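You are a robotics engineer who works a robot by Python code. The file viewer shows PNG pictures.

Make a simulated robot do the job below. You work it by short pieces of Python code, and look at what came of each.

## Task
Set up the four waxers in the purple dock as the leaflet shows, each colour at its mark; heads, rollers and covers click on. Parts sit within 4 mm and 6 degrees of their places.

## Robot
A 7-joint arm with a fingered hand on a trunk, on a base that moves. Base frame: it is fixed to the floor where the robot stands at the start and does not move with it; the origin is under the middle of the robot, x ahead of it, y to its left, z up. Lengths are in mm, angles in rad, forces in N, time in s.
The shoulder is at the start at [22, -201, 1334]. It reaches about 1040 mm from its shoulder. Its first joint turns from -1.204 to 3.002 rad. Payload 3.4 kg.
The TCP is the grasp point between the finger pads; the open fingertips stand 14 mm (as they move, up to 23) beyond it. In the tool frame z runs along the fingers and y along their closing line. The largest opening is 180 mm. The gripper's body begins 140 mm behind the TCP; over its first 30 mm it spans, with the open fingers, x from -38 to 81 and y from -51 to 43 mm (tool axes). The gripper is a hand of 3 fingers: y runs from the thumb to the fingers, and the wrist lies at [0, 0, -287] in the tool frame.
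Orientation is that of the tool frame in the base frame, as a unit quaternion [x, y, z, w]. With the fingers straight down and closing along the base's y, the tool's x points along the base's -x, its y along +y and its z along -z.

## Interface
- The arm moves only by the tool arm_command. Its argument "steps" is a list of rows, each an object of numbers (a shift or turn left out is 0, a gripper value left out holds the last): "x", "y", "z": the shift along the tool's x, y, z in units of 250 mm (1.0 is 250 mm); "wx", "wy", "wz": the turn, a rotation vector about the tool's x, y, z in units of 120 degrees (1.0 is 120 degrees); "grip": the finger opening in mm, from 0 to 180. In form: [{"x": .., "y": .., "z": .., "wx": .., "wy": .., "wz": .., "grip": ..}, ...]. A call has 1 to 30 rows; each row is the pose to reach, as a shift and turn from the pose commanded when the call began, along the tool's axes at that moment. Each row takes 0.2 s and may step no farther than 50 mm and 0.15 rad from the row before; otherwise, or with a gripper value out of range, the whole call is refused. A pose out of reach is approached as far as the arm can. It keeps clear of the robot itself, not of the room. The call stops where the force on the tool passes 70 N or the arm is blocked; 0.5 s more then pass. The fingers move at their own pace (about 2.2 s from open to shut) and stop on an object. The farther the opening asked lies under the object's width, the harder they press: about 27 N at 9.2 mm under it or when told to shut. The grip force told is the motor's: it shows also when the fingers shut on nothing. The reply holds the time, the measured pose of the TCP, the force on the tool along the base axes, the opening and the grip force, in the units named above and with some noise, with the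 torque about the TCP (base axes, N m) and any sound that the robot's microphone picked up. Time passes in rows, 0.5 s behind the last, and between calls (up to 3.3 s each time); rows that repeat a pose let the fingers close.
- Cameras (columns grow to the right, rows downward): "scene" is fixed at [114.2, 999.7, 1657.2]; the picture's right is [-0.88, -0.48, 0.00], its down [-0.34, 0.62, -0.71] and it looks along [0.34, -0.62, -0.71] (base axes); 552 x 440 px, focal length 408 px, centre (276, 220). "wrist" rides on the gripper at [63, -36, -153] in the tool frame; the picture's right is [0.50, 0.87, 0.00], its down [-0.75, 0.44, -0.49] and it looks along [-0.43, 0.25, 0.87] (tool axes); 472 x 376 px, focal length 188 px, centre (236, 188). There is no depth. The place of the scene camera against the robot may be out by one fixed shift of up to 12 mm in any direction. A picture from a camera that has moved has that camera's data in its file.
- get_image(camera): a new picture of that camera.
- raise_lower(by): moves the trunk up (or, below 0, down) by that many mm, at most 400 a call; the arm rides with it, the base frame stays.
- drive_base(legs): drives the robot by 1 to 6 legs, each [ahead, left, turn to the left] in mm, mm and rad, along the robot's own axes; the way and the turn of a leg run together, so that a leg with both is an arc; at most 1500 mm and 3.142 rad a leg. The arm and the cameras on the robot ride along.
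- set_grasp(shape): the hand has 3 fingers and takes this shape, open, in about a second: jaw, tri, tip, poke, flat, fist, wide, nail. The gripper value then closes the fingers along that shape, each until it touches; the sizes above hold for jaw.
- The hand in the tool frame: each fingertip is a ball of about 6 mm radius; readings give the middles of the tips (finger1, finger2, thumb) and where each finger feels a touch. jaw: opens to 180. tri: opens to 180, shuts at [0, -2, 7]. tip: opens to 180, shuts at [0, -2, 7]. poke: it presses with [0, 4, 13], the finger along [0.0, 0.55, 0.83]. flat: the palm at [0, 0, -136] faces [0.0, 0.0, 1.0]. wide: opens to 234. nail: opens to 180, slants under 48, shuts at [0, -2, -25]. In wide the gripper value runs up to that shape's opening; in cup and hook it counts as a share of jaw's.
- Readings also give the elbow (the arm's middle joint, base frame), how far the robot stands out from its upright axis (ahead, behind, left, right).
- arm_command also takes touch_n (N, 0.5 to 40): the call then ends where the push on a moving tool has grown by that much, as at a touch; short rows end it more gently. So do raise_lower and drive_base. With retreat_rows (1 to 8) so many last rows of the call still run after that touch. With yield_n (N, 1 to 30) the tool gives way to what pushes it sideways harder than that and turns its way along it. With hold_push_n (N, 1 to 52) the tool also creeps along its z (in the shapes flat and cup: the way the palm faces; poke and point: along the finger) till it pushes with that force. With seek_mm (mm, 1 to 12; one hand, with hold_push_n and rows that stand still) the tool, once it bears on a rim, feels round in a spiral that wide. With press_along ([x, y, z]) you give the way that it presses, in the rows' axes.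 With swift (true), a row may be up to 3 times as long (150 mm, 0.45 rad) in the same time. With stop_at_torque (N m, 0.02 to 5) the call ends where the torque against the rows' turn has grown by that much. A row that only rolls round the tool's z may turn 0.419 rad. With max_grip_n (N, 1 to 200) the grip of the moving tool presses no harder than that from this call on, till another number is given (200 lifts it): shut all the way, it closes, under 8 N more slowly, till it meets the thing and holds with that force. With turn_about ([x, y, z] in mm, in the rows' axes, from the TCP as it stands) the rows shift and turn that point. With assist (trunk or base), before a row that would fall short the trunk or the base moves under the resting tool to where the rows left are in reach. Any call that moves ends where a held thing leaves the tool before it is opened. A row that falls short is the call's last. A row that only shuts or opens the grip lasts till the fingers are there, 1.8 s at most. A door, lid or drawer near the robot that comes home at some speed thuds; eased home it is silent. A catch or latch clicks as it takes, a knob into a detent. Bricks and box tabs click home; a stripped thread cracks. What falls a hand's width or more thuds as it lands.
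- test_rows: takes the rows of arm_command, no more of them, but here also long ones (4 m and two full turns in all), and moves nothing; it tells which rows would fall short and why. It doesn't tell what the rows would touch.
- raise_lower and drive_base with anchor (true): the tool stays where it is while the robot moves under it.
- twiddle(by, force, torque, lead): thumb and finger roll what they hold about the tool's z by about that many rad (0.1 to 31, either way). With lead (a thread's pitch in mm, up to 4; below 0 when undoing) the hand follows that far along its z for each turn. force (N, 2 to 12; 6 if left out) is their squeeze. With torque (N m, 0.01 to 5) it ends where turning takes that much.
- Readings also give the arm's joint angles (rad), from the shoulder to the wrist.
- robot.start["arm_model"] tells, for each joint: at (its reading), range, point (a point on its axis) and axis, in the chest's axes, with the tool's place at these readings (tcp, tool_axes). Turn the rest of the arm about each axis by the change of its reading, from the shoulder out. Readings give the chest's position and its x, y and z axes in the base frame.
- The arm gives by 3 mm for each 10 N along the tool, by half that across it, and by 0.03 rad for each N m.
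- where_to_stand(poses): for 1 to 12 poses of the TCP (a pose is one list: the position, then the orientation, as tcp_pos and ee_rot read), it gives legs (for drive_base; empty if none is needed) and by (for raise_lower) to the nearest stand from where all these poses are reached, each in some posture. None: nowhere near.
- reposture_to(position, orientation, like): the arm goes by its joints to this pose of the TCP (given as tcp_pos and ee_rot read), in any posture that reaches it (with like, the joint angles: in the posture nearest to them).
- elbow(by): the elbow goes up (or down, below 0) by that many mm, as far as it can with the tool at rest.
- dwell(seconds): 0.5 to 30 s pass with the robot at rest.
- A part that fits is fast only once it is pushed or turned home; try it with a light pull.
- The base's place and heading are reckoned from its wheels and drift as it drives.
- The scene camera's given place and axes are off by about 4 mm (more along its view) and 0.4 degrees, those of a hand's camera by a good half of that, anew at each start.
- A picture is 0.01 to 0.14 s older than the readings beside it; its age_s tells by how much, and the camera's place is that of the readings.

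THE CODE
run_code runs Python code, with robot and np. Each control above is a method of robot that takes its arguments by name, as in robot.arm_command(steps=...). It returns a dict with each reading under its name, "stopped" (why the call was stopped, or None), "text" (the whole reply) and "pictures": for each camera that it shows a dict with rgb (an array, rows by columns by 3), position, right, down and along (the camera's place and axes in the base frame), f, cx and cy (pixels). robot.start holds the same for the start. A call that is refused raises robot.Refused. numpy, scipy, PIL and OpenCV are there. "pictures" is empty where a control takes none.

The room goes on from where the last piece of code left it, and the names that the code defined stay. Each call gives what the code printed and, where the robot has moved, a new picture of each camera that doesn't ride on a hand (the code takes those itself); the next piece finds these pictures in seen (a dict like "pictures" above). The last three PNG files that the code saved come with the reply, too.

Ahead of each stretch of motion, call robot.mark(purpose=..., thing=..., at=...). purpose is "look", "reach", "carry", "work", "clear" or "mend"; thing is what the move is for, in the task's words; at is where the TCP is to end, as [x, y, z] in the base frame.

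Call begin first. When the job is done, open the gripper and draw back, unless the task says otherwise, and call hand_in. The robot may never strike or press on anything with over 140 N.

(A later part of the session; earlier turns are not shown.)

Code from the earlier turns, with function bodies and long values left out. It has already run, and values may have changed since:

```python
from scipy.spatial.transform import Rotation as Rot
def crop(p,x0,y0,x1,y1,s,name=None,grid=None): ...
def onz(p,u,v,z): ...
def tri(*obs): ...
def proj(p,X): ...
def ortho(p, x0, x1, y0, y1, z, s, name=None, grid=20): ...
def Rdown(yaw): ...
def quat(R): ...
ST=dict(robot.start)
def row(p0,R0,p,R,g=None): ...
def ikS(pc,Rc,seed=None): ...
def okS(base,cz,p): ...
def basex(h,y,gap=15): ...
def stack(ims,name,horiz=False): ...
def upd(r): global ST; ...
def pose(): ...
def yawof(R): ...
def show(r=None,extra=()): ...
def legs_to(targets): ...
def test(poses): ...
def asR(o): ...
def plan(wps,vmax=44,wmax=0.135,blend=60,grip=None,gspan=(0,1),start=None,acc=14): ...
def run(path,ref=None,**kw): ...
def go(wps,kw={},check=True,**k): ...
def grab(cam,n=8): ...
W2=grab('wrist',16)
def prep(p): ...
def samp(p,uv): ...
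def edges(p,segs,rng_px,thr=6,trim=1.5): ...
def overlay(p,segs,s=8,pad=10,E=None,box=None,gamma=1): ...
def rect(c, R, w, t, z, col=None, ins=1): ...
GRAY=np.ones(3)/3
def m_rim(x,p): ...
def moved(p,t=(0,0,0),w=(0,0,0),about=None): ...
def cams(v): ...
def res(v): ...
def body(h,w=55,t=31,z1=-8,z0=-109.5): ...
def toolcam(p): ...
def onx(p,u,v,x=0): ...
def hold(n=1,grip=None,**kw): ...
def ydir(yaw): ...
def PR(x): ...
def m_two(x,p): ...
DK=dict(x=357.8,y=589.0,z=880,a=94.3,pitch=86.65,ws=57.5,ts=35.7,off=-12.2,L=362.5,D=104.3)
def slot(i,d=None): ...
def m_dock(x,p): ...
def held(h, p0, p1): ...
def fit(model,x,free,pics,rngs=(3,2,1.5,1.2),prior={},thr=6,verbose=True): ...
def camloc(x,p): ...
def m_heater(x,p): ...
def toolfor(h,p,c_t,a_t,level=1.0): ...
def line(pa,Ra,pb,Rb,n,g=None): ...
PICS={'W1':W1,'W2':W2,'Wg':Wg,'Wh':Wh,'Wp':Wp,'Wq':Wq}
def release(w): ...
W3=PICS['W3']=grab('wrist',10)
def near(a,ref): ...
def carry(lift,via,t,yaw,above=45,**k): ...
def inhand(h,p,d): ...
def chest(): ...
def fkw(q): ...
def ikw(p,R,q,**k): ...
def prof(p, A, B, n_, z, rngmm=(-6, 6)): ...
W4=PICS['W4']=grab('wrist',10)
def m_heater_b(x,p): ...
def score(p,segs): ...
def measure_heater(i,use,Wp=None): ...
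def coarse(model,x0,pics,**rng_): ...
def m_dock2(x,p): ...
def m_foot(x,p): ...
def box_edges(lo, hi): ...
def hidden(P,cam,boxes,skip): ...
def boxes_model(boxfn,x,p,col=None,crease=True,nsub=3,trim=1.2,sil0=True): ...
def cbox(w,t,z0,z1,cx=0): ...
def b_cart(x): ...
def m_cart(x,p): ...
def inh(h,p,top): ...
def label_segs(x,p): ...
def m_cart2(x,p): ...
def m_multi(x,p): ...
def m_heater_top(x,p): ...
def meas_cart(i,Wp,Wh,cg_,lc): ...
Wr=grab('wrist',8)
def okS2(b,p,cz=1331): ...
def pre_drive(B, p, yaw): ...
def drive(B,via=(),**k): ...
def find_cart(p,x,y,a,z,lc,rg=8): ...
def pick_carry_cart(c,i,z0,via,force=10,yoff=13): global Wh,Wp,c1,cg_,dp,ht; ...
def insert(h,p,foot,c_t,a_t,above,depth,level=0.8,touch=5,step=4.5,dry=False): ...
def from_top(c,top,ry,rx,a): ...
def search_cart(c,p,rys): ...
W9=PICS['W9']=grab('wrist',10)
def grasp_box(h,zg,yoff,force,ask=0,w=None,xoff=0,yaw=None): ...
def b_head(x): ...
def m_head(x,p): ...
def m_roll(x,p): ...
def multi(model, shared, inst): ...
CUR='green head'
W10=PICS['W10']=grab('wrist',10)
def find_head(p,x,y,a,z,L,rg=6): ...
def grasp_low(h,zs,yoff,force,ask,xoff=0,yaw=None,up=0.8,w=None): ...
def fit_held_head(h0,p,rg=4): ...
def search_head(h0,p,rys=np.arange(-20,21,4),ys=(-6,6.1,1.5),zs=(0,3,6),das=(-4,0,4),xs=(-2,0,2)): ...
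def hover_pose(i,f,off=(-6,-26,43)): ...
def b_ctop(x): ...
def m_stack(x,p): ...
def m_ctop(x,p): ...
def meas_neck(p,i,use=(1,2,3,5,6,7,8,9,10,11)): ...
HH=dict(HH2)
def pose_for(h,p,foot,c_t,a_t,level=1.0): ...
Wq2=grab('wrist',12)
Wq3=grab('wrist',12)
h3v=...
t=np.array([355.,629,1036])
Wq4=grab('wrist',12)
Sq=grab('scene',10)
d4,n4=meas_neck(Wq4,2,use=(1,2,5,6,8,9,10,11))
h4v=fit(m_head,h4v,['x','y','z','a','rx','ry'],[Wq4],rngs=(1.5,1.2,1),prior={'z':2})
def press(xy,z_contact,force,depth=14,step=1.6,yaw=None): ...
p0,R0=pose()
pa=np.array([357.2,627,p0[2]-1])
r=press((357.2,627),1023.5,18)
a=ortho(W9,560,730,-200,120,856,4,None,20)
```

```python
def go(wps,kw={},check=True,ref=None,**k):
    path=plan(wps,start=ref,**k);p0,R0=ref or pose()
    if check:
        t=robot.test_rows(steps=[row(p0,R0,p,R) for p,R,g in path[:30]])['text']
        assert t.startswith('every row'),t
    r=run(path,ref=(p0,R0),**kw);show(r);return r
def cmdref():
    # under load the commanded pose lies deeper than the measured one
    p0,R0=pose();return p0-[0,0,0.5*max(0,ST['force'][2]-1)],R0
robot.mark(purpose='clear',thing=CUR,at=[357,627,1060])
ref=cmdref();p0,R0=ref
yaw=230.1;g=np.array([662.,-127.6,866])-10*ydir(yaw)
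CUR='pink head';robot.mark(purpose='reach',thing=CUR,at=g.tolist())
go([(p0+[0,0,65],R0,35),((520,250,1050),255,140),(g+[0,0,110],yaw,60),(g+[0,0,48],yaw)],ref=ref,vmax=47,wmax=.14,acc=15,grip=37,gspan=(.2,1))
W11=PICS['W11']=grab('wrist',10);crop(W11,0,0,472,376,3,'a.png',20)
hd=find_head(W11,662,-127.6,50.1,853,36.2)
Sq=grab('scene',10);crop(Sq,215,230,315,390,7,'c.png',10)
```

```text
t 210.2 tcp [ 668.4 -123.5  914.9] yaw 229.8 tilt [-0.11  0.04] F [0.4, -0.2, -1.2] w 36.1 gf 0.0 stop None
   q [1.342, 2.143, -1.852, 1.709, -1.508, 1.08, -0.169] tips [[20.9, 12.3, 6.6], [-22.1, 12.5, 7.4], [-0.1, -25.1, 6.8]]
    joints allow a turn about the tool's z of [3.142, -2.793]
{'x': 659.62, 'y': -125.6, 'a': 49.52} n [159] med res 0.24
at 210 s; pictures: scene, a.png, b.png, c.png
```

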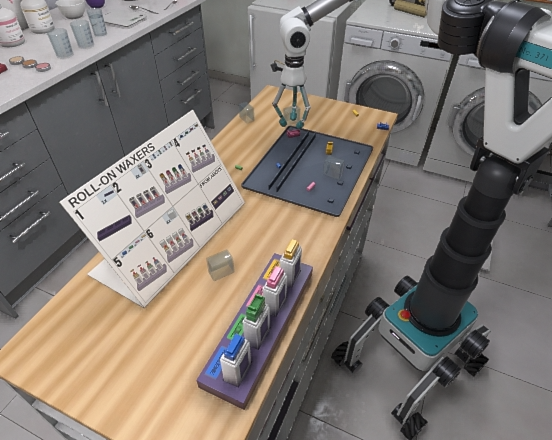

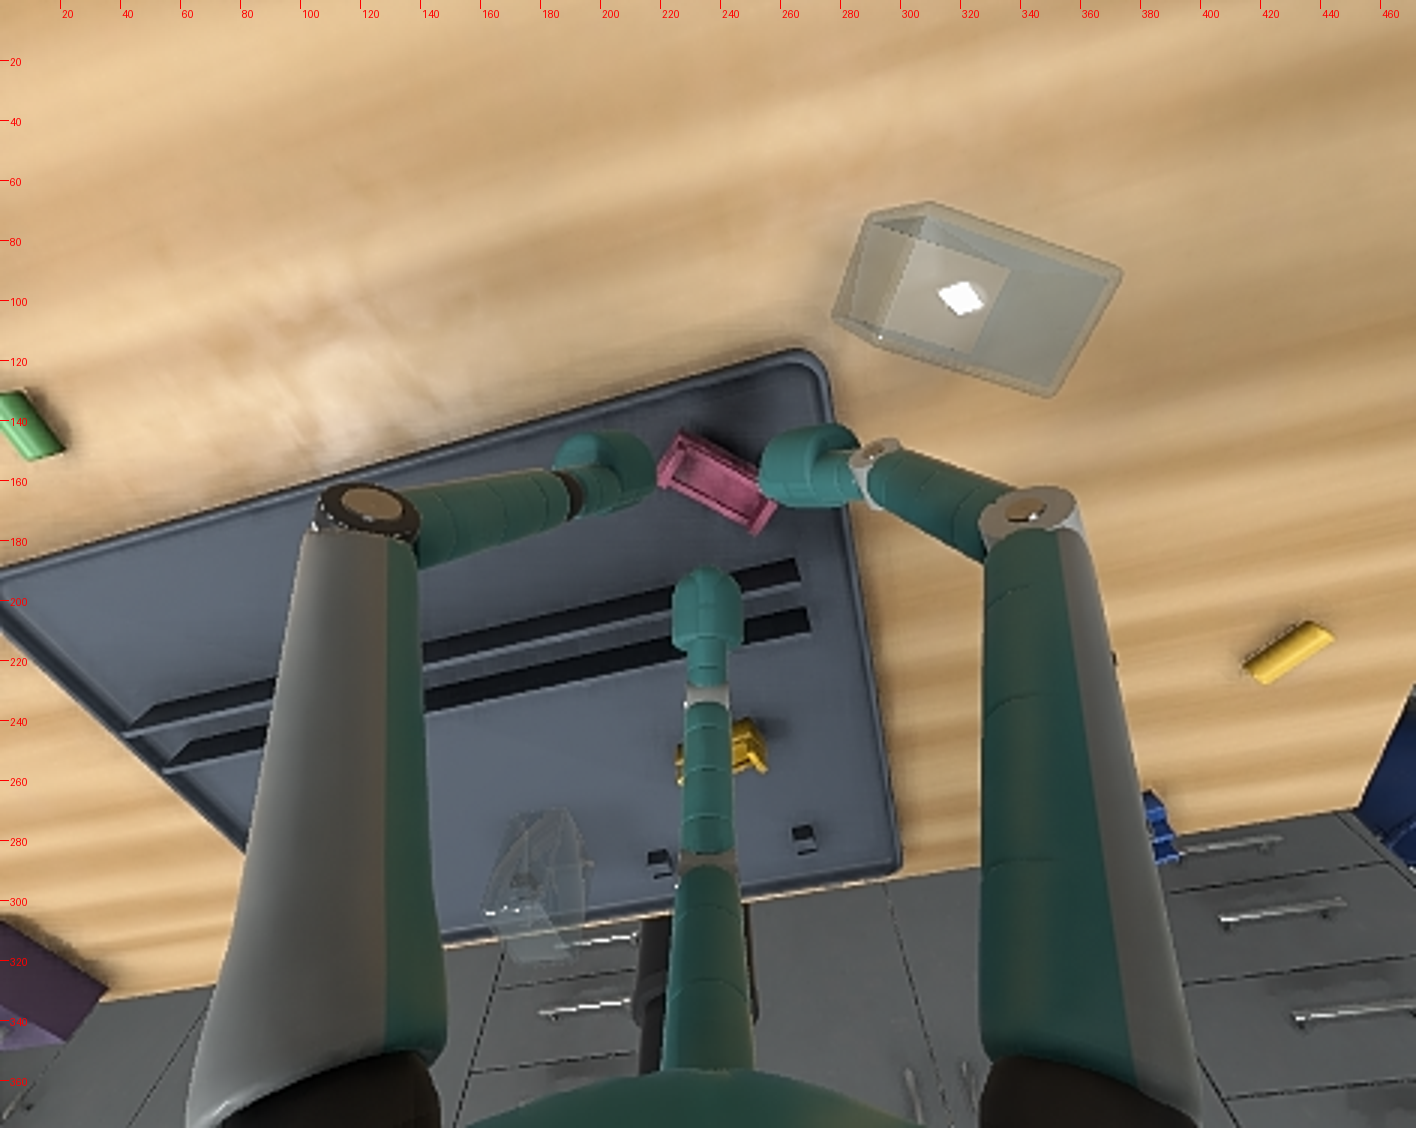

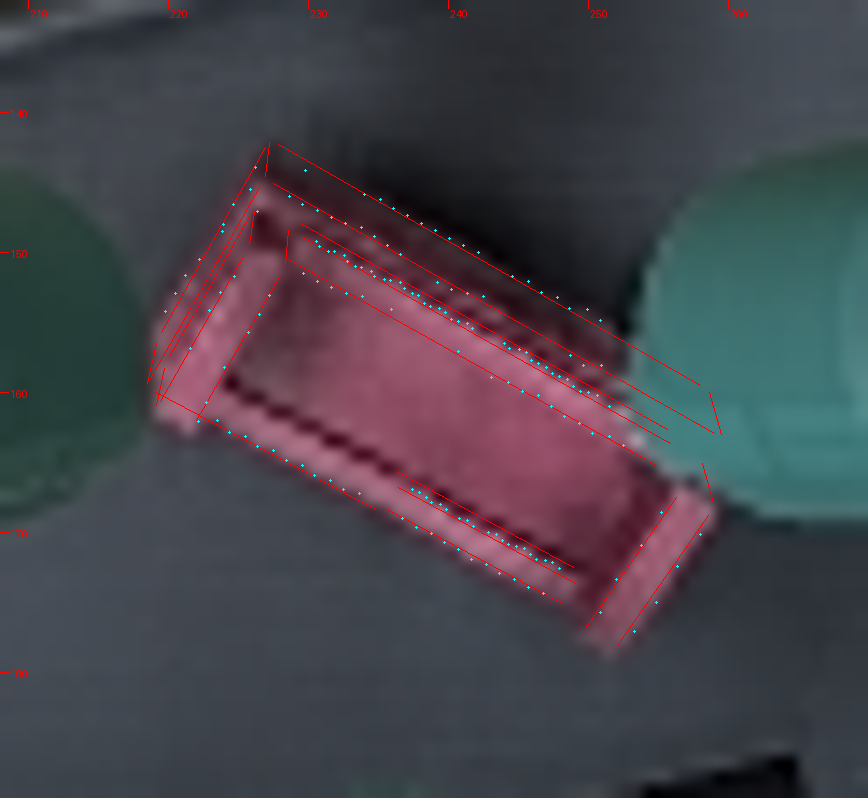

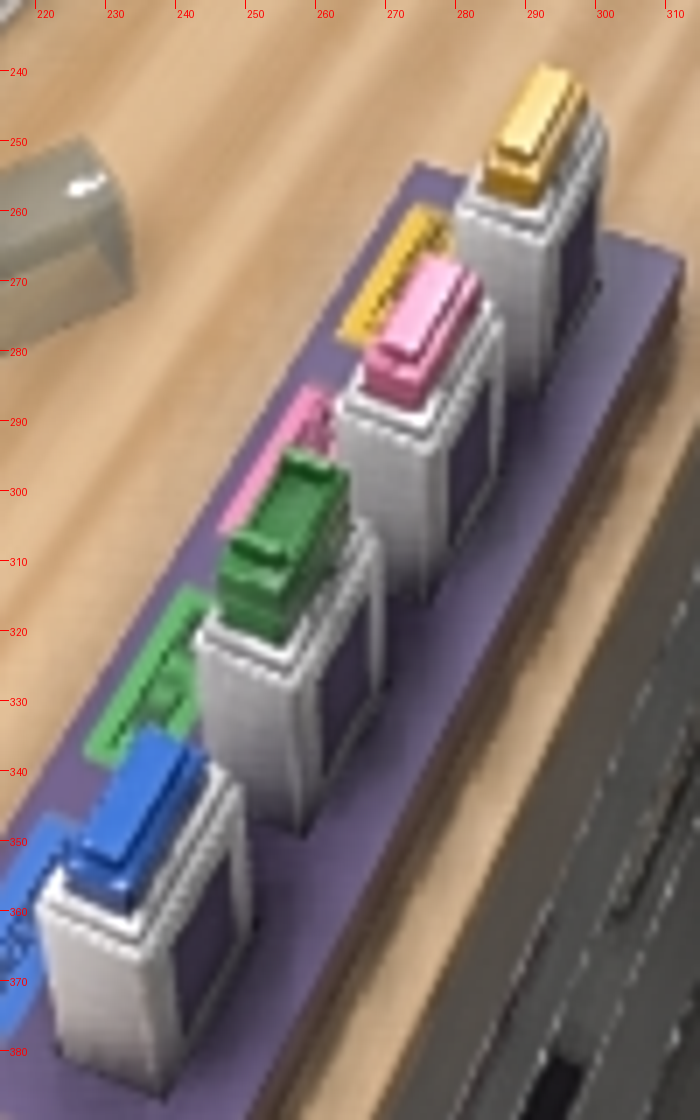

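```python
Wh=PICS['Whp']=grasp_low(hd,853,9.5,12,21,up=0.6)
hh_=fit_held_head({**hd,'z':Wh['ztouch']-13.3,'rx':0,'ry':0},Wh,rg=5)
overlay(Wh,m_head(hh_,Wh),14,E=hh_['_E'][0]).save('b.png')
```

```text
t 213.4 tcp [ 664.7 -118.4  867.6] yaw 229.8 tilt [-0.11  0.04] F [-0.2, -0.3, 0.2] w 37.5 gf 0.0 stop stopped in row 14: the force on the tool changed by as much as was asked; the commanded pose now lies on the row's line, as far along as the tool got
   q [1.381, 2.077, -1.991, 1.665, -1.529, 0.972, -0.145] tips [[21.5, 11.5, 6.6], [-22.2, 13.1, 6.5], [-0.1, -25.1, 6.8]]
    joints allow a turn about the tool's z of [3.142, -2.793]
    stopped in row 14 the force on the tool changed by as much as was asked; the commanded pose now lies on the row's line, as far along as the tool got
aim [ 665.79 -118.38  866.  ]
t 215.0 tcp [ 664.7 -118.4  867.8] yaw 229.8 tilt [-0.11  0.04] F [0.1, -0.3, -0.3] w 23.2 gf 7.6 stop None
   q [1.379, 2.077, -1.991, 1.667, -1.529, 0.972, -0.143] tips [[14.4, 8.4, 5.3], [-13.7, 7.9, 6.4], [-0.1, -15.6, 5.5]]
    touch [[10.1, 7.2, 5.9], [-10.3, 7.9, 6.7], [0.1, -11.1, 5.9]]
    joints allow a turn about the tool's z of [3.142, -2.793]
{'x': 656.76, 'y': -126.76, 'a': 48.04, 'rx': 0.69, 'ry': -1.78} n [182] med res 0.30
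foot [-0.63 11.5  13.51] top [-0.53 11.86  2.52] world foot [ 656.76 -126.76  854.3 ]
at 215 s; pictures: scene, b.png
```

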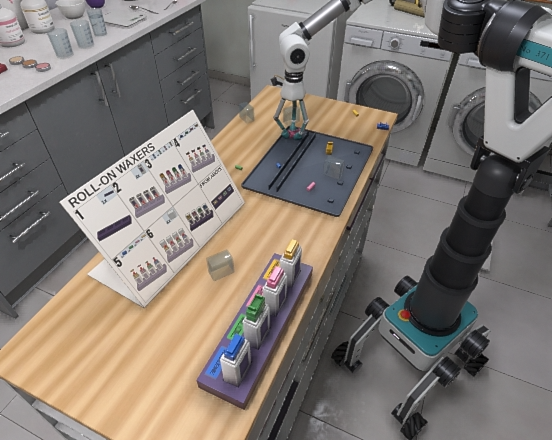

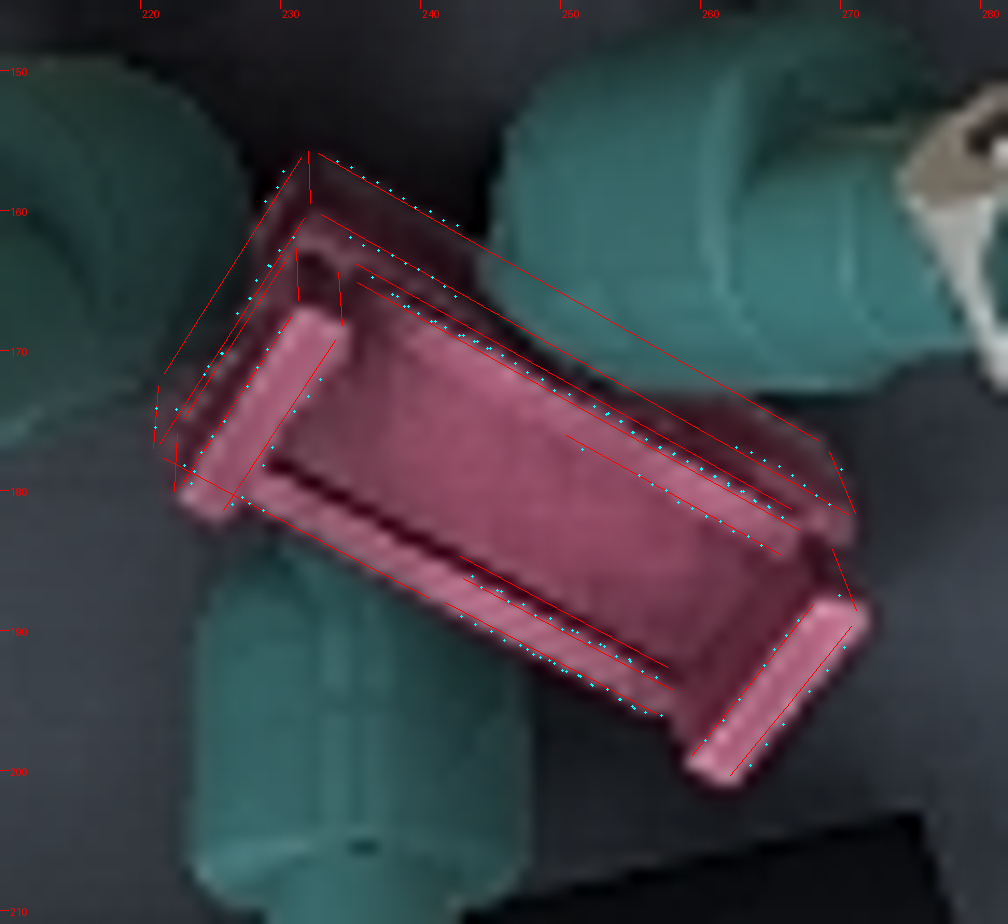

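```python
def m_head(x,p):
    o=boxes_model(b_head,x,p,nsub=2,trim=0.8);return o
def m_headk(x,p):
    # the well-marked edges only, each with its sense
    c,R=PR(x);cl=camloc(x,p);sy=np.sign(cl[1]);h=x['h'];o=[]
    for s in(1,-1): o+=rect(c+R@[s*(x['L']+x['e'])/2,0,0],R,x['e'],x['te'],h+x['he'],GRAY,1)
    T=lambda *v:c+R@np.array(v,float)
    a=x['L']/2-5;zl=h+x['lh']
    y=-sy*x['tr']/2;o.append((T(-a,y,zl),T(a,y,zl),(T(0,y-sy,zl),GRAY)))
    y=-sy*(x['tr']/2+x['lw']);o.append((T(-a,y,zl),T(a,y,zl)))
    y=sy*(x['tr']/2+x['lw']);o.append((T(-a,y,zl),T(a,y,zl),(T(0,y-sy,zl),GRAY)))
    y=sy*x['t']/2;o.append((T(-x['w']/2+1,y,0),T(x['w']/2-1,y,0)))
    sx=np.sign(cl[0]);xx=sx*x['w']/2;o.append((T(xx,-8,0),T(xx,9,0)))
    return o
inst=[(W10,dict(x=456.8,y=236.6,z=849.5,a=160.5,L=25.8)),(W11,dict(x=659.6,y=-125.6,z=854.3,a=49.5,L=36.2)),(Wh,dict(x=656.8,y=-126.8,z=854.3,a=48.3,L=36.2)),(W9,dict(x=662,y=-127.6,z=854,a=50,L=36.2)),(W2,dict(x=512.3,y=-101.6,z=854,a=108.6,L=36.2))]
def m_head2(x,p): return m_head(x,p)+m_headk(x,p)
def ear_ends(x,p):
    c,R=PR(x);o=[]
    for s in(1,-1):
        for q in(1,-1):
            m=c+R@[s*(x['L']+x['e'])/2,q*x['te']/2,x['h']+x['he']];o.append((m-R[:,0]*3,m+R[:,0]*3,(m-q*R[:,1],GRAY)))
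    return o
X,ps,m,sub=multi(lambda x,p:m_head2(x,p),{**HH,'he':11.5},inst)
X=fit(m,X,[k for k in X if not k.startswith('z_')],ps,rngs=(1.2,1.0),prior={'lw':.5,'lh':1,'e':.5})
stack([overlay(p,m(X,p),13,3,E=e) for p,e in zip(ps[:3],X['_E'])],'a.png',True)
HH3={k:X[k] for k in HH}
for j in range(3):
    y=sub(X,j);c,R=PR(y)
    print([proj(ps[j],c+R@[s*(y['L']+y['e'])/2,q*y['te']/2,y['h']+y['he']]).round(1) for s in(1,-1) for q in(1,-1)])
```

```text
{'w': 42.88, 't': 20.56, 'h': 13.43, 'e': 3.37, 'te': 16.31, 'he': 10.16, 'lw': 2.47, 'lh': 0.51, 'tr': 12.14, 'x_0': 456.32, 'y_0': 236.78, 'a_0': 161.1, 'L_0': 25.27, 'x_1': 660.44, 'y_1': -125.3, 'a_1': 49.83, 'L_1': 35.48, 'x_2': 656.92, 'y_2': -126.79, 'a_2': 48.65, 'L_2': 34.96, 'x_3': 662.23, 'y_3': -127.0, 'a_3': 50.0, 'L_3': 35.66, 'x_4': 512.93, 'y_4': -101.34, 'a_4': 108.57, 'L_4': 35.57} n [239, 276, 308, 331, 406] med res 0.15
[array([229.3, 167.1]), array([236.7, 154.7]), array([251.4, 178.7]), array([259.3, 167.1])]
[array([219.6, 163.2]), array([226.9, 150.6]), array([250.1, 179.2]), array([258. , 167.7])]
[array([223.2, 183. ]), array([232.7, 168.2]), array([259.4, 202. ]), array([269.9, 188.9])]
at 215 s; pictures: none, as the robot has not moved
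```

```python
HH.update(w=43,t=20.4,h=11,lh=3,he=12.5,te=16.2,e=3.3,lw=2.4,tr=12.2)
hh_=fit(m_head2,{**hh_,**HH,'L':35.4},['x','y','z','a','rx','ry'],[Wh],rngs=(1.2,1),prior={'z':.5,'rx':1.5,'ry':1.5});inh(hh_,Wh,11)
ZS=108.5
f=Wh['R'].T@(PR(hh_)[0]-Wh['tcp'])
DK.update(x=358,y=584.5,z=882.5,a=94.3)
t=hover_pose(1,f,(-7,-27,40));p0,R0=pose()
robot.mark(purpose='carry',thing=CUR,at=[float(v) for v in hover_pose(1,f,(0,0,0))])
go([(p0+[0,0,90],R0,50),((490,250,1058),258,140),(t+[12,-55,10],272,45),(t,274.3)],vmax=45,acc=13)
Wp=PICS['Wphp']=grab('wrist',12)
dp,nk=meas_neck(Wp,1)
hp_=fit(m_head2,held(hh_,Wh,Wp),['x','y','z','a','rx','ry'],[Wp],rngs=(1.5,1.2,1),prior={'z':.7,'rx':2,'ry':2});inh(hp_,Wp,11)
stack([overlay(Wp,m_head2(hp_,Wp),14,5,E=hp_['_E'][0]),overlay(Wp,m_stack(nk,Wp),13,4,E=nk['_E'][0])],'a.png',True)
crop(Wp,120,40,320,215,7,'b.png',10)
```

```text
{'x': 657.12, 'y': -126.36, 'z': 854.35, 'a': 48.11, 'rx': 0.72, 'ry': -1.45} n [289] med res 0.17
foot [-0.62 10.97 13.45] top [-0.51 11.25  2.46] world foot [ 657.12 -126.36  854.35]
t 220.7 tcp [ 354.   526.4 1041.6] yaw 274.1 tilt [-0.11 -0.23] F [-0.6, -0.2, -1.4] w 22.5 gf 4.6 stop None
   q [1.475, 0.545, -1.419, 1.283, -1.688, 1.642, 0.251] tips [[14.7, 7.4, 7.0], [-14.1, 8.2, 6.6], [-0.1, -15.6, 5.5]]
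    touch [[10.1, 7.8, 6.9], [-11.0, 8.0, 7.1], [-0.2, -9.4, 5.7]]
    joints allow a turn about the tool's z of [2.793, -3.142]
{'x': 358.02, 'y': 584.44, 'z': 883.32, 'a': 94.38} n [751] med res 0.11
{'hx': 362.01, 'hy': 540.83, 'hz': 979.05, 'ha': 94.48, 'x': 361.72, 'y': 541.53, 'a': 94.6, 'dz': 14.03} n [263] med res 0.18
   slot [361.33 541.24 883.32]
{'x': 354.03, 'y': 515.39, 'z': 1026.58, 'a': 92.3, 'rx': -2.17, 'ry': -2.41} n [265] med res 0.15
foot [-0.73 10.92 15.06] top [-1.18 11.41  4.08] world foot [ 354.03  515.39 1026.58]
at 221 s; pictures: scene, a.png, b.png
```

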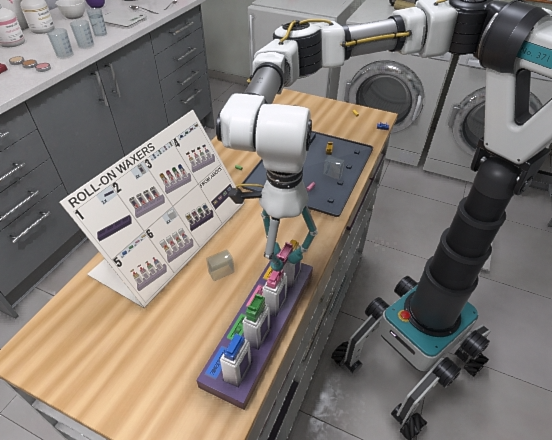

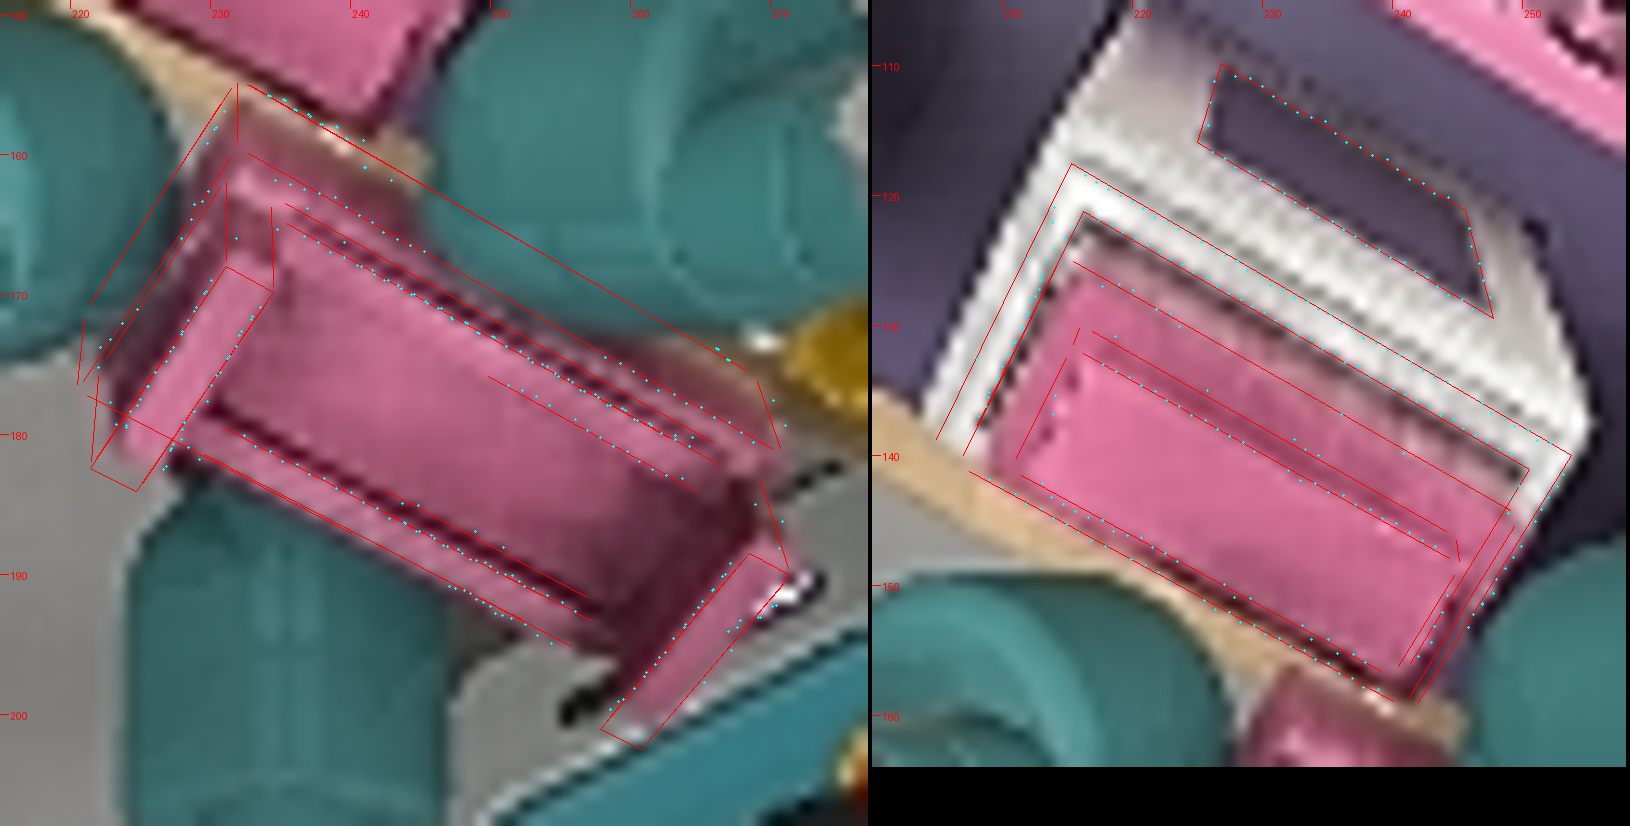

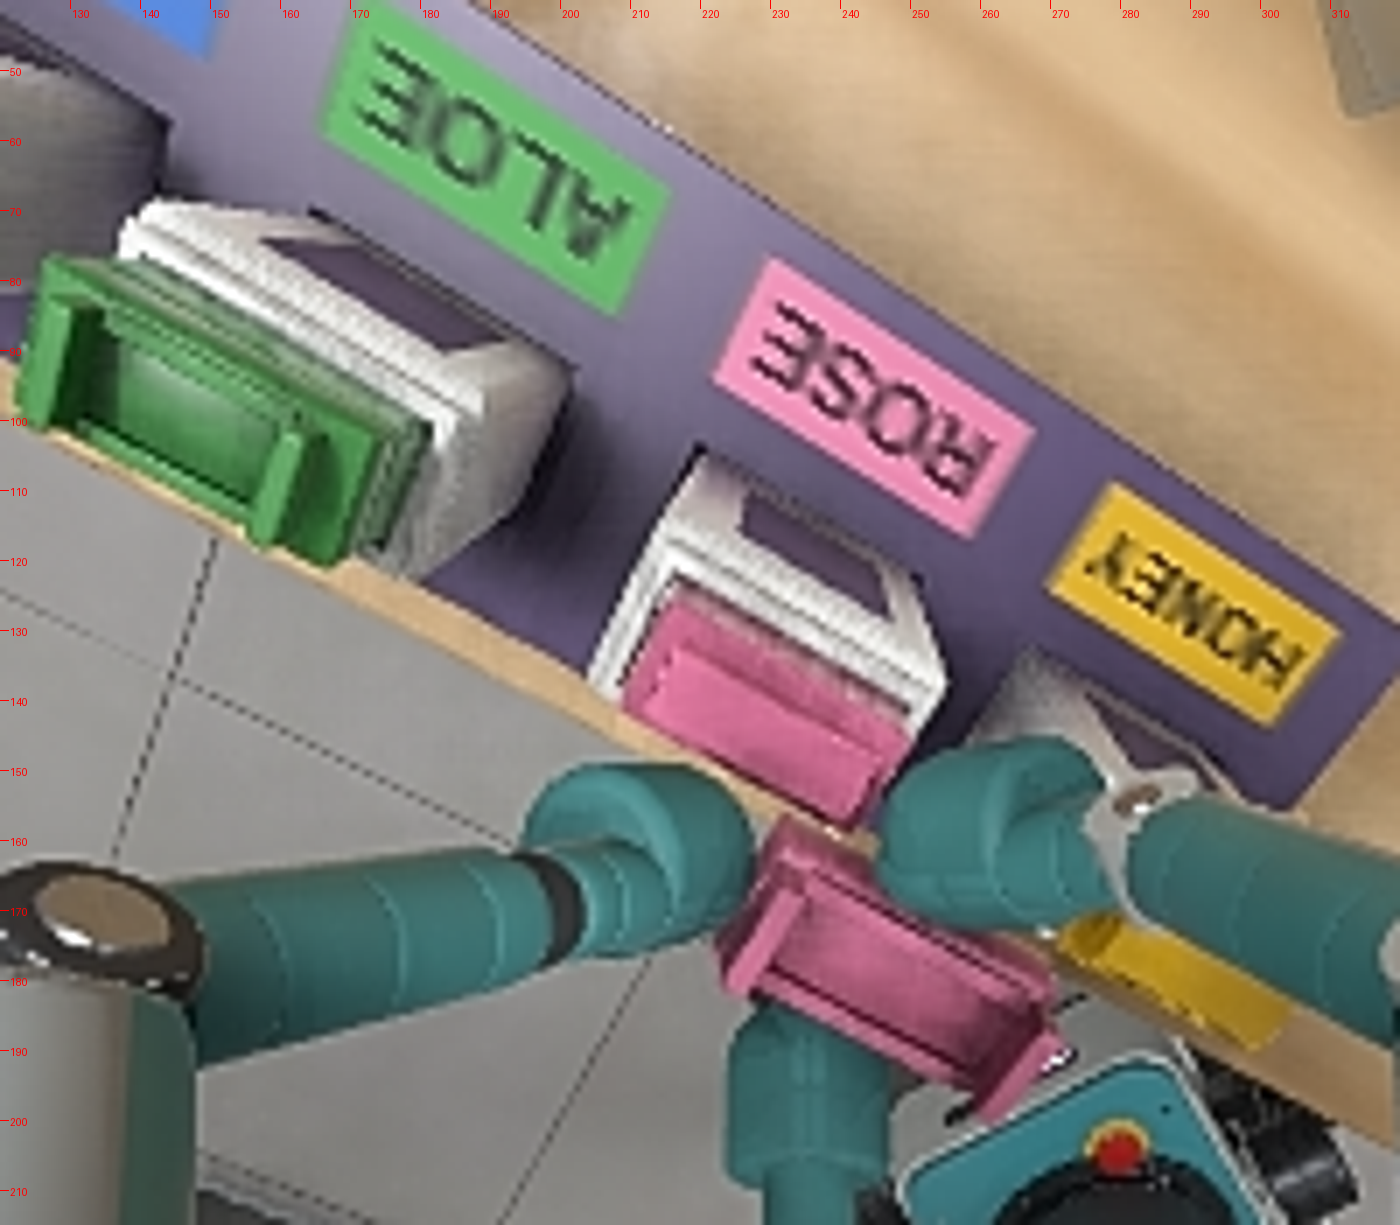

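```python
hflat={**hh_,'x':657.0,'y':-126.65,'z':854.3,'a':48.4,'rx':0.3,'ry':-0.6}
hp_=held(hflat,Wh,Wp);inh(hp_,Wp,11)
nk.update(x=361.5,y=541.5,z=992.3,a=94.5)
def approach(h,p,nk,dp,gap,level=1.0,vmax=14):
    pa,Ra=pose_for(h,p,[0,0,0],[nk['x'],nk['y'],nk['z']+gap],nk['a'],level)
    go([(pa+[0,0,12],Ra,12),(pa,Ra)],vmax=vmax,wmax=.05,acc=6)
    q=grab('wrist',12)
    dq=fit(m_dock2,{**dp,'use':()},['x','y','z','a'],[q],rngs=(3,2,1.2))
    n_=dict(nk)
    s0=slot(nk['i'],dp);s1=slot(nk['i'],dq)
    for j,k in enumerate('xyz'):n_[k]=nk[k]+s1[j]-s0[j]
    hq=held(h,p,q);print('target',np.array([n_[k] for k in 'xyz']),'part',PR(hq)[0])
    return q,dq,n_,hq
nk['i']=1
Wq,dq,nq,hq=approach(hp_,Wp,nk,dp,10.5)
overlay(Wq,m_head2(hq,Wq)+m_ctop(nq,Wq),12,box=(212,135,287,210)).save('a.png');crop(Wq,212,135,287,210,12,'b.png',10)
```

```text
foot [-0.52 11.26 13.51] top [-0.49 11.39  2.51] world foot [ 354.26  515.07 1028.14]
t 222.2 tcp [ 361.9  551.7 1015.6] yaw 275.7 tilt [ 0.71 -0.42] F [0.2, 0.0, 0.4] w 22.6 gf 4.9 stop None
   q [1.454, 0.478, -1.438, 1.15, -1.714, 1.606, 0.159] tips [[14.7, 7.4, 7.0], [-14.1, 8.2, 6.6], [-0.1, -15.6, 5.5]]
    touch [[10.7, 8.0, 7.2], [-9.1, 8.3, 7.9], [1.0, -10.2, 6.2]]
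    joints allow a turn about the tool's z of [2.793, -3.142]
{'x': 358.07, 'y': 585.66, 'z': 882.6, 'a': 94.32} n [808] med res 0.10
target [361.51 542.72 991.58] part [ 362.67  540.34 1002.18]
at 222 s; pictures: scene, a.png, b.png
```

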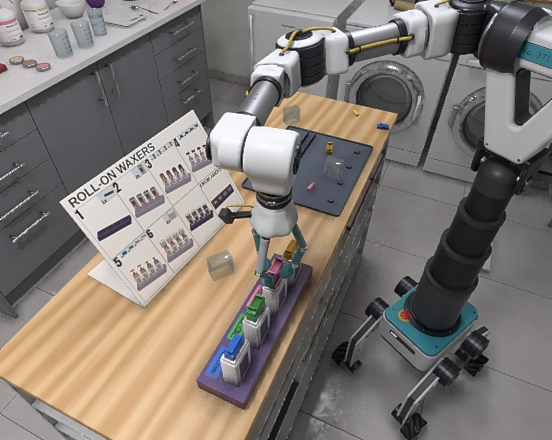

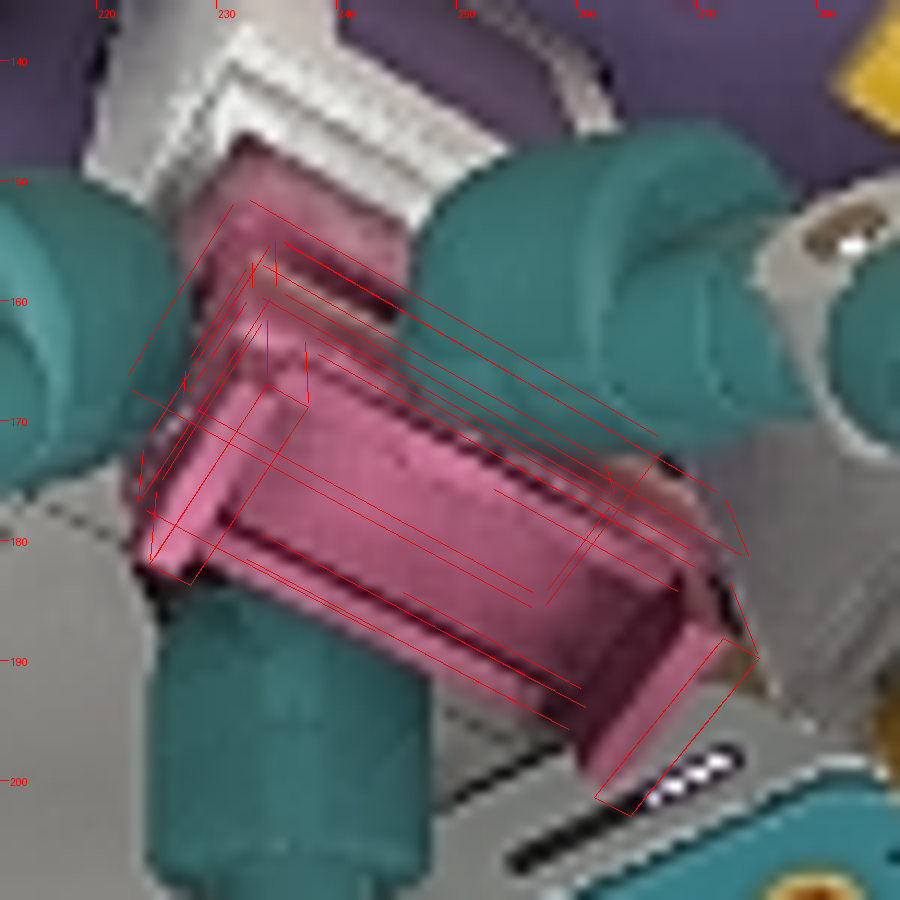

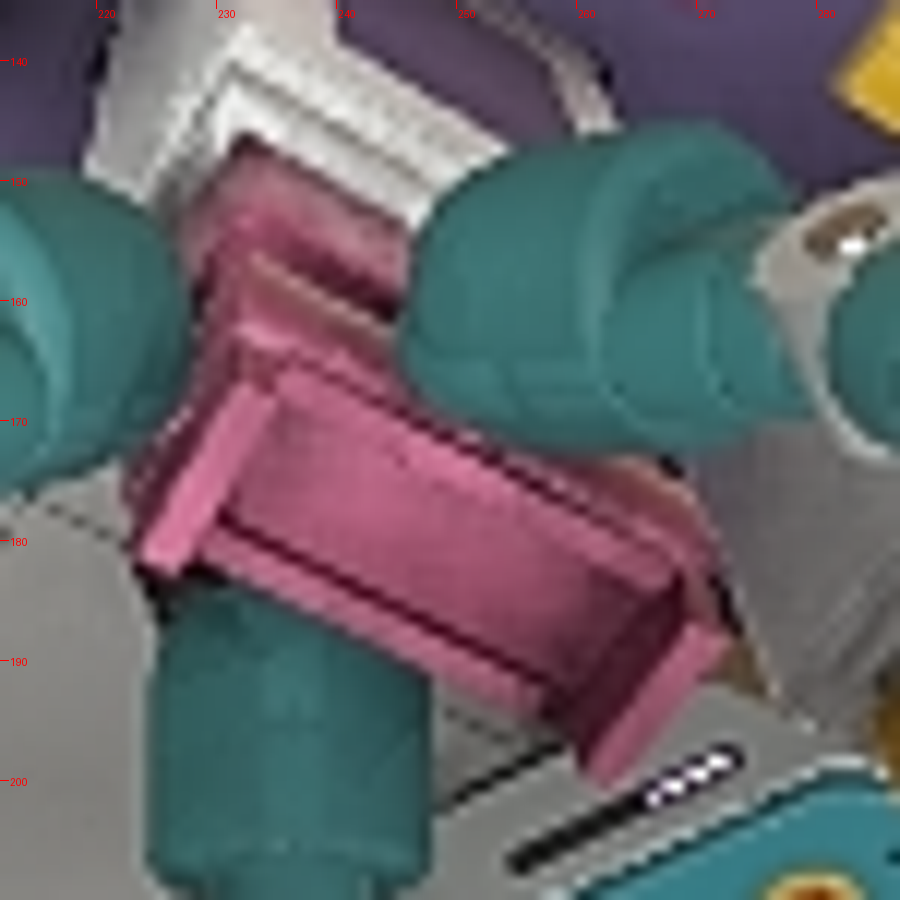

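```python
ALL=[v for v in list(PICS.values())+[Wq,Wq2,Wq3,Wq4,Wr] if 'tcp' in v]
offs=np.array([p['R'].T@(p['position']-p['tcp']) for p in ALL]);print(np.median(offs,0),offs.std(0))
Rm=Rot.from_matrix([p['R'].T@np.c_[p['right'],p['down'],p['along']] for p in ALL]);RM=Rm.mean().as_matrix();print(np.degrees((Rm*Rm.mean().inv()).as_rotvec()).std(0))
OM=np.median(offs,0)
def selfpose(p):
    Rc=Rot.from_matrix(np.c_[p['right'],p['down'],p['along']]).as_matrix();p['R']=Rc@RM.T;p['tcp']=p['position']-p['R']@OM;return p
for p in ALL:selfpose(p)
_grab0=grab
def grab(cam,n=8):
    global ST
    p=_grab0(cam,n)
    if cam=='wrist':
        selfpose(p);ST=dict(ST);ST['tcp_pos']=p['tcp'].tolist();ST['ee_rot']=quat(p['R'])
    return p
Wq=grab('wrist',12)
dq=fit(m_dock2,{**dq,'use':()},['x','y','z','a'],[Wq],rngs=(3,2,1.2))
nq=dict(nk);dd=slot(1,dq)-slot(1,dp);nq.update(x=nk['x']+dd[0],y=nk['y']+dd[1],z=nk['z']+dd[2])
hq=held(hflat,Wh,Wq);inh(hq,Wq,11);print('target',[round(nq[k],2) for k in 'xyza'],hq['a'],hq['rx'],hq['ry'])
hq_=fit(m_head2,hq,['x','y','a'],[Wq],rngs=(1.2,1));inh(hq_,Wq,11)
overlay(Wq,m_head2(hq,Wq)+m_ctop(nq,Wq),12,box=(212,135,287,210)).save('c.png')
```

```text
[  62.68  -36.35 -152.97] [1.02 0.89 1.05]
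[0.09 0.09 0.09]
{'x': 358.07, 'y': 585.65, 'z': 882.61, 'a': 94.32} n [806] med res 0.10
foot [-1.73 11.57 15.31] top [-1.67 11.69  4.31] world foot [360.02 541.89 999.78]
target [np.float64(361.51), np.float64(542.72), np.float64(991.59), 94.5] 94.30585113052138 -0.25996887567577975 -0.16117206427016156
{'x': 360.4, 'y': 541.31, 'a': 95.51} n [287] med res 0.16
foot [-1.41 12.17 15.32] top [-1.35 12.3   4.32] world foot [360.4  541.31 999.78]
at 222 s; pictures: c.png
```

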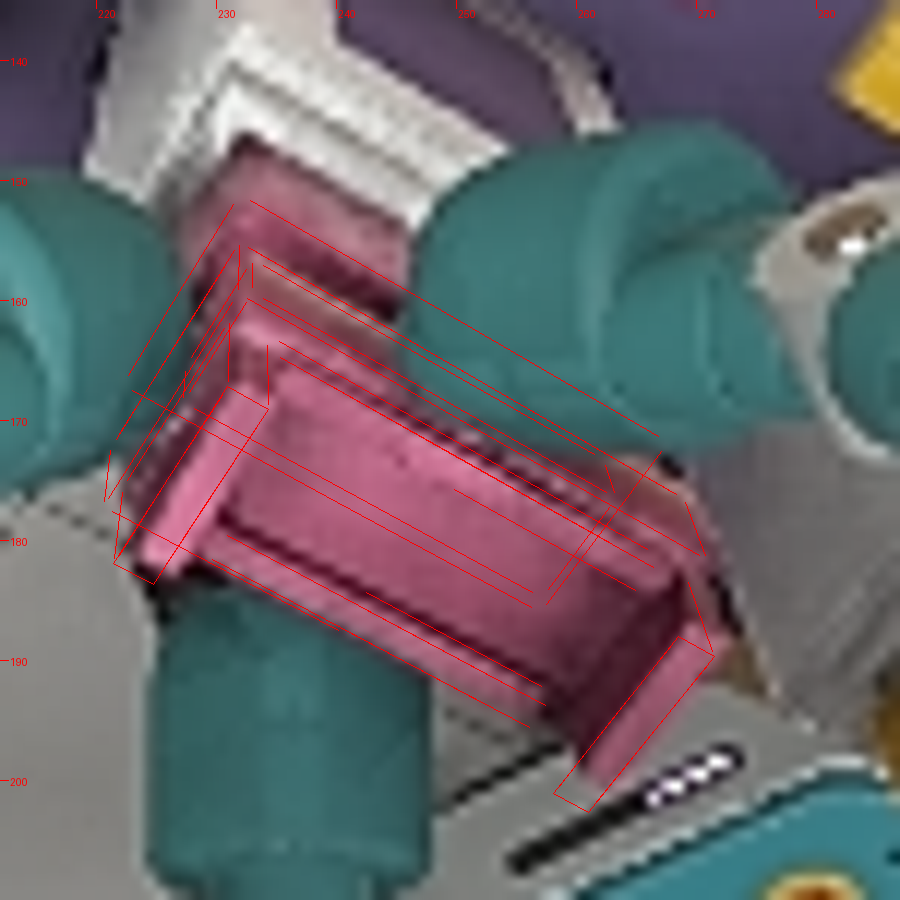

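```python
_edges0=edges
def edges(p,segs,rng_px,thr=6,trim=1.5):
    A=_edges0(p,segs,rng_px,thr,trim)
    short=[s if s is not None and len(s)>2 and 2<np.linalg.norm(np.subtract(*proj(p,np.array([s[0],s[1]]))))<4.6 else None for s in segs]
    B=_edges0(p,short,rng_px,thr,0.5)
    return np.vstack([A,B,B]) if len(B) else A
hq2=fit(m_head2,{**hq_,'z':hq_['z']+.8},['x','y','z','a','rx','ry'],[Wq],rngs=(1.5,1.2,1),prior={'z':.4,'rx':1,'ry':1});inh(hq2,Wq,11)
overlay(Wq,m_head2(hq2,Wq),14,5,E=hq2['_E'][0]).save('c.png')
c=(PR(hq2)[0]+PR(hq_)[0]+[.34,.25,.8])/2;d=np.array([nq['x'],nq['y'],nq['z']])-c;print('offset',d)
p0,R0=pose();pa=p0+[d[0],d[1],0]
r=run(line(p0,R0,pa,R0,1)+line(pa,R0,pa+[0,0,d[2]-4],R0,7),touch_n=3);show(r);print('seat at',p0[2]+d[2])
Wq2=grab('wrist',12)
hq3=fit(m_head2,coarse(m_head2,held(hq2,Wq,Wq2),[Wq2],ry=(8,2),rx=(4,2)),['x','y','z','a','rx','ry'],[Wq2],rngs=(1.5,1.2,1),prior={'z':1,'rx':3});inh(hq3,Wq2,11)
dq2=fit(m_dock2,{**dq,'use':()},['x','y','z','a'],[Wq2],rngs=(3,2,1.2));print('neck',np.array([nq[k] for k in 'xyz'])+slot(1,dq2)-slot(1,dq))
crop(Wq2,212,135,287,210,12,'a.png',10)
```

```text
{'x': 360.63, 'y': 541.61, 'z': 1000.2, 'a': 95.53, 'rx': -0.67, 'ry': -0.65} n [284] med res 0.17
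foot [-1.14 11.91 14.9 ] top [-1.16 12.12  3.9 ] world foot [ 360.63  541.61 1000.2 ]
offset [ 0.83  1.13 -8.8 ]
t 224.3 tcp [ 361.4  553.9 1007.7] yaw 275.7 tilt [ 0.72 -0.54] F [0.2, -0.3, 0.6] w 22.5 gf 6.2 stop stopped in row 8: the force on the tool changed by as much as was asked; the commanded pose now lies on the row's line, as far along as the tool got
   q [1.445, 0.475, -1.44, 1.141, -1.719, 1.595, 0.154] tips [[15.1, 7.0, 6.8], [-14.0, 7.7, 6.5], [-0.1, -15.6, 5.5]]
    touch [[10.2, 6.9, 7.0], [-10.2, 7.2, 5.9], [0.2, -8.6, 5.6]]
    joints allow a turn about the tool's z of [2.793, -3.142]
    stopped in row 8 the force on the tool changed by as much as was asked; the commanded pose now lies on the row's line, as far along as the tool got
seat at 1006.2074572256115
{'x': 360.61, 'y': 539.38, 'z': 994.1, 'a': 96.02, 'rx': -0.7, 'ry': 9.99} n [306] med res 0.14
foot [-1.79 14.13 14.46] top [-1.84 12.33  3.61] world foot [360.61 539.38 994.1 ]
{'x': 357.71, 'y': 584.62, 'z': 883.94, 'a': 94.26} n [823] med res 0.11
neck [361.1  541.67 992.92]
at 224 s; pictures: scene, c.png, a.png
```

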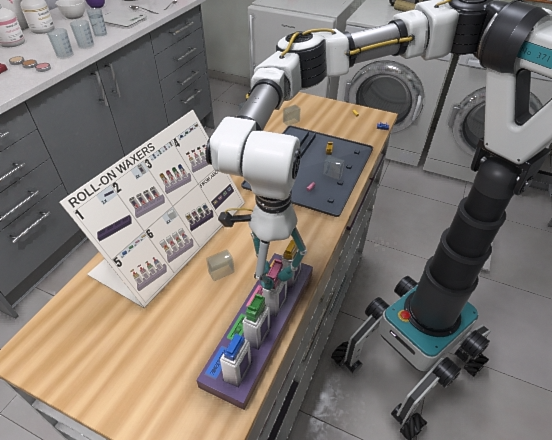

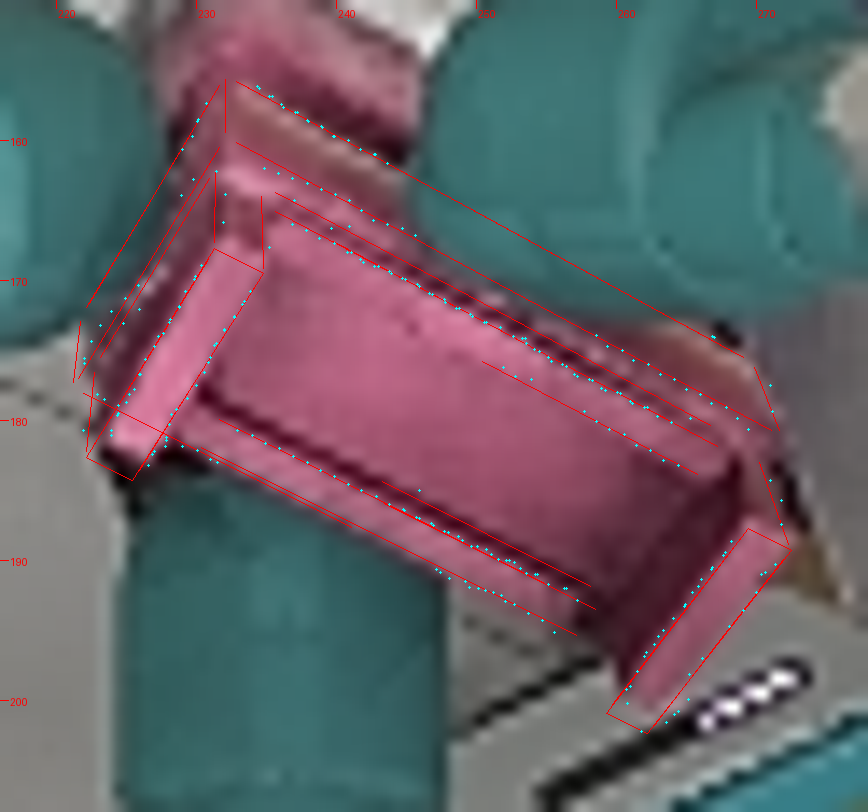

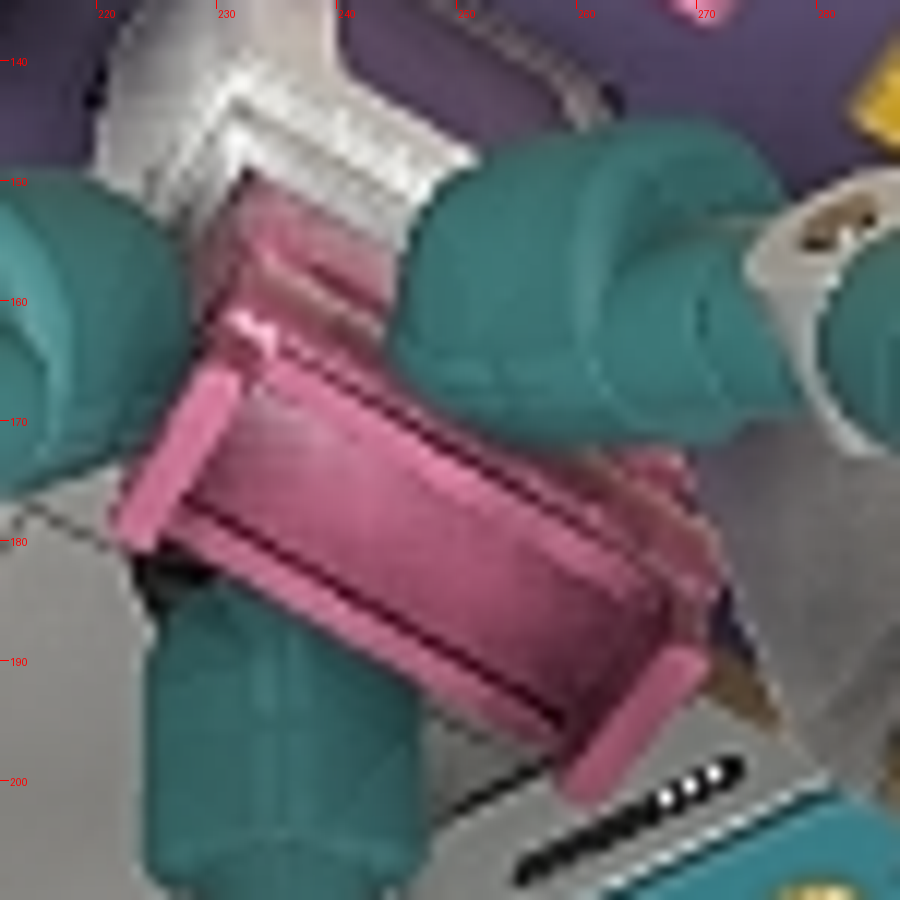

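```python
robot.mark(purpose='work',thing=CUR,at=[361,553,1003])
p0,R0=pose()
r=run([(p0,R0,14)]+line(p0,R0,p0+[0,-0.5,-15],R0,9),touch_n=20,max_grip_n=22);show(r);print(r['ft_torque'])
Wq3=grab('wrist',12)
hq4=fit(m_head2,coarse(m_head2,{**hq3,'ry':5,'z':hq3['z']-1},[Wq3],ry=(6,2),x=(2,1),y=(3,1)),['x','y','z','a','rx','ry'],[Wq3],rngs=(1.5,1.2,1),prior={'z':2,'rx':3});inh(hq4,Wq3,11)
crop(Wq3,212,135,287,210,12,'a.png',10)
```

```text
t 226.6 tcp [ 360.8  556.2 1001. ] yaw 275.6 tilt [ 0.58 -0.2 ] F [0.0, 2.8, 15.2] w 23.4 gf 22.2 stop None
   q [1.433, 0.471, -1.442, 1.129, -1.724, 1.58, 0.147] tips [[14.3, 6.0, 5.4], [-12.2, 6.3, 4.5], [0.4, -10.3, 3.8]]
    touch [[10.8, 6.6, 4.6], [-8.6, 6.9, 4.9], [0.0, -6.7, 4.9]]
    joints allow a turn about the tool's z of [2.793, -3.142]
    heard snap
[-0.01, 0.05, 0.0]
{'x': 358.06, 'y': 537.53, 'z': 987.62, 'a': 97.33, 'rx': 4.35, 'ry': 8.26} n [324] med res 0.17
foot [-3.82 18.36 13.96] top [-2.93 16.8   3.11] world foot [358.06 537.53 987.62]
at 227 s; pictures: scene, a.png
```

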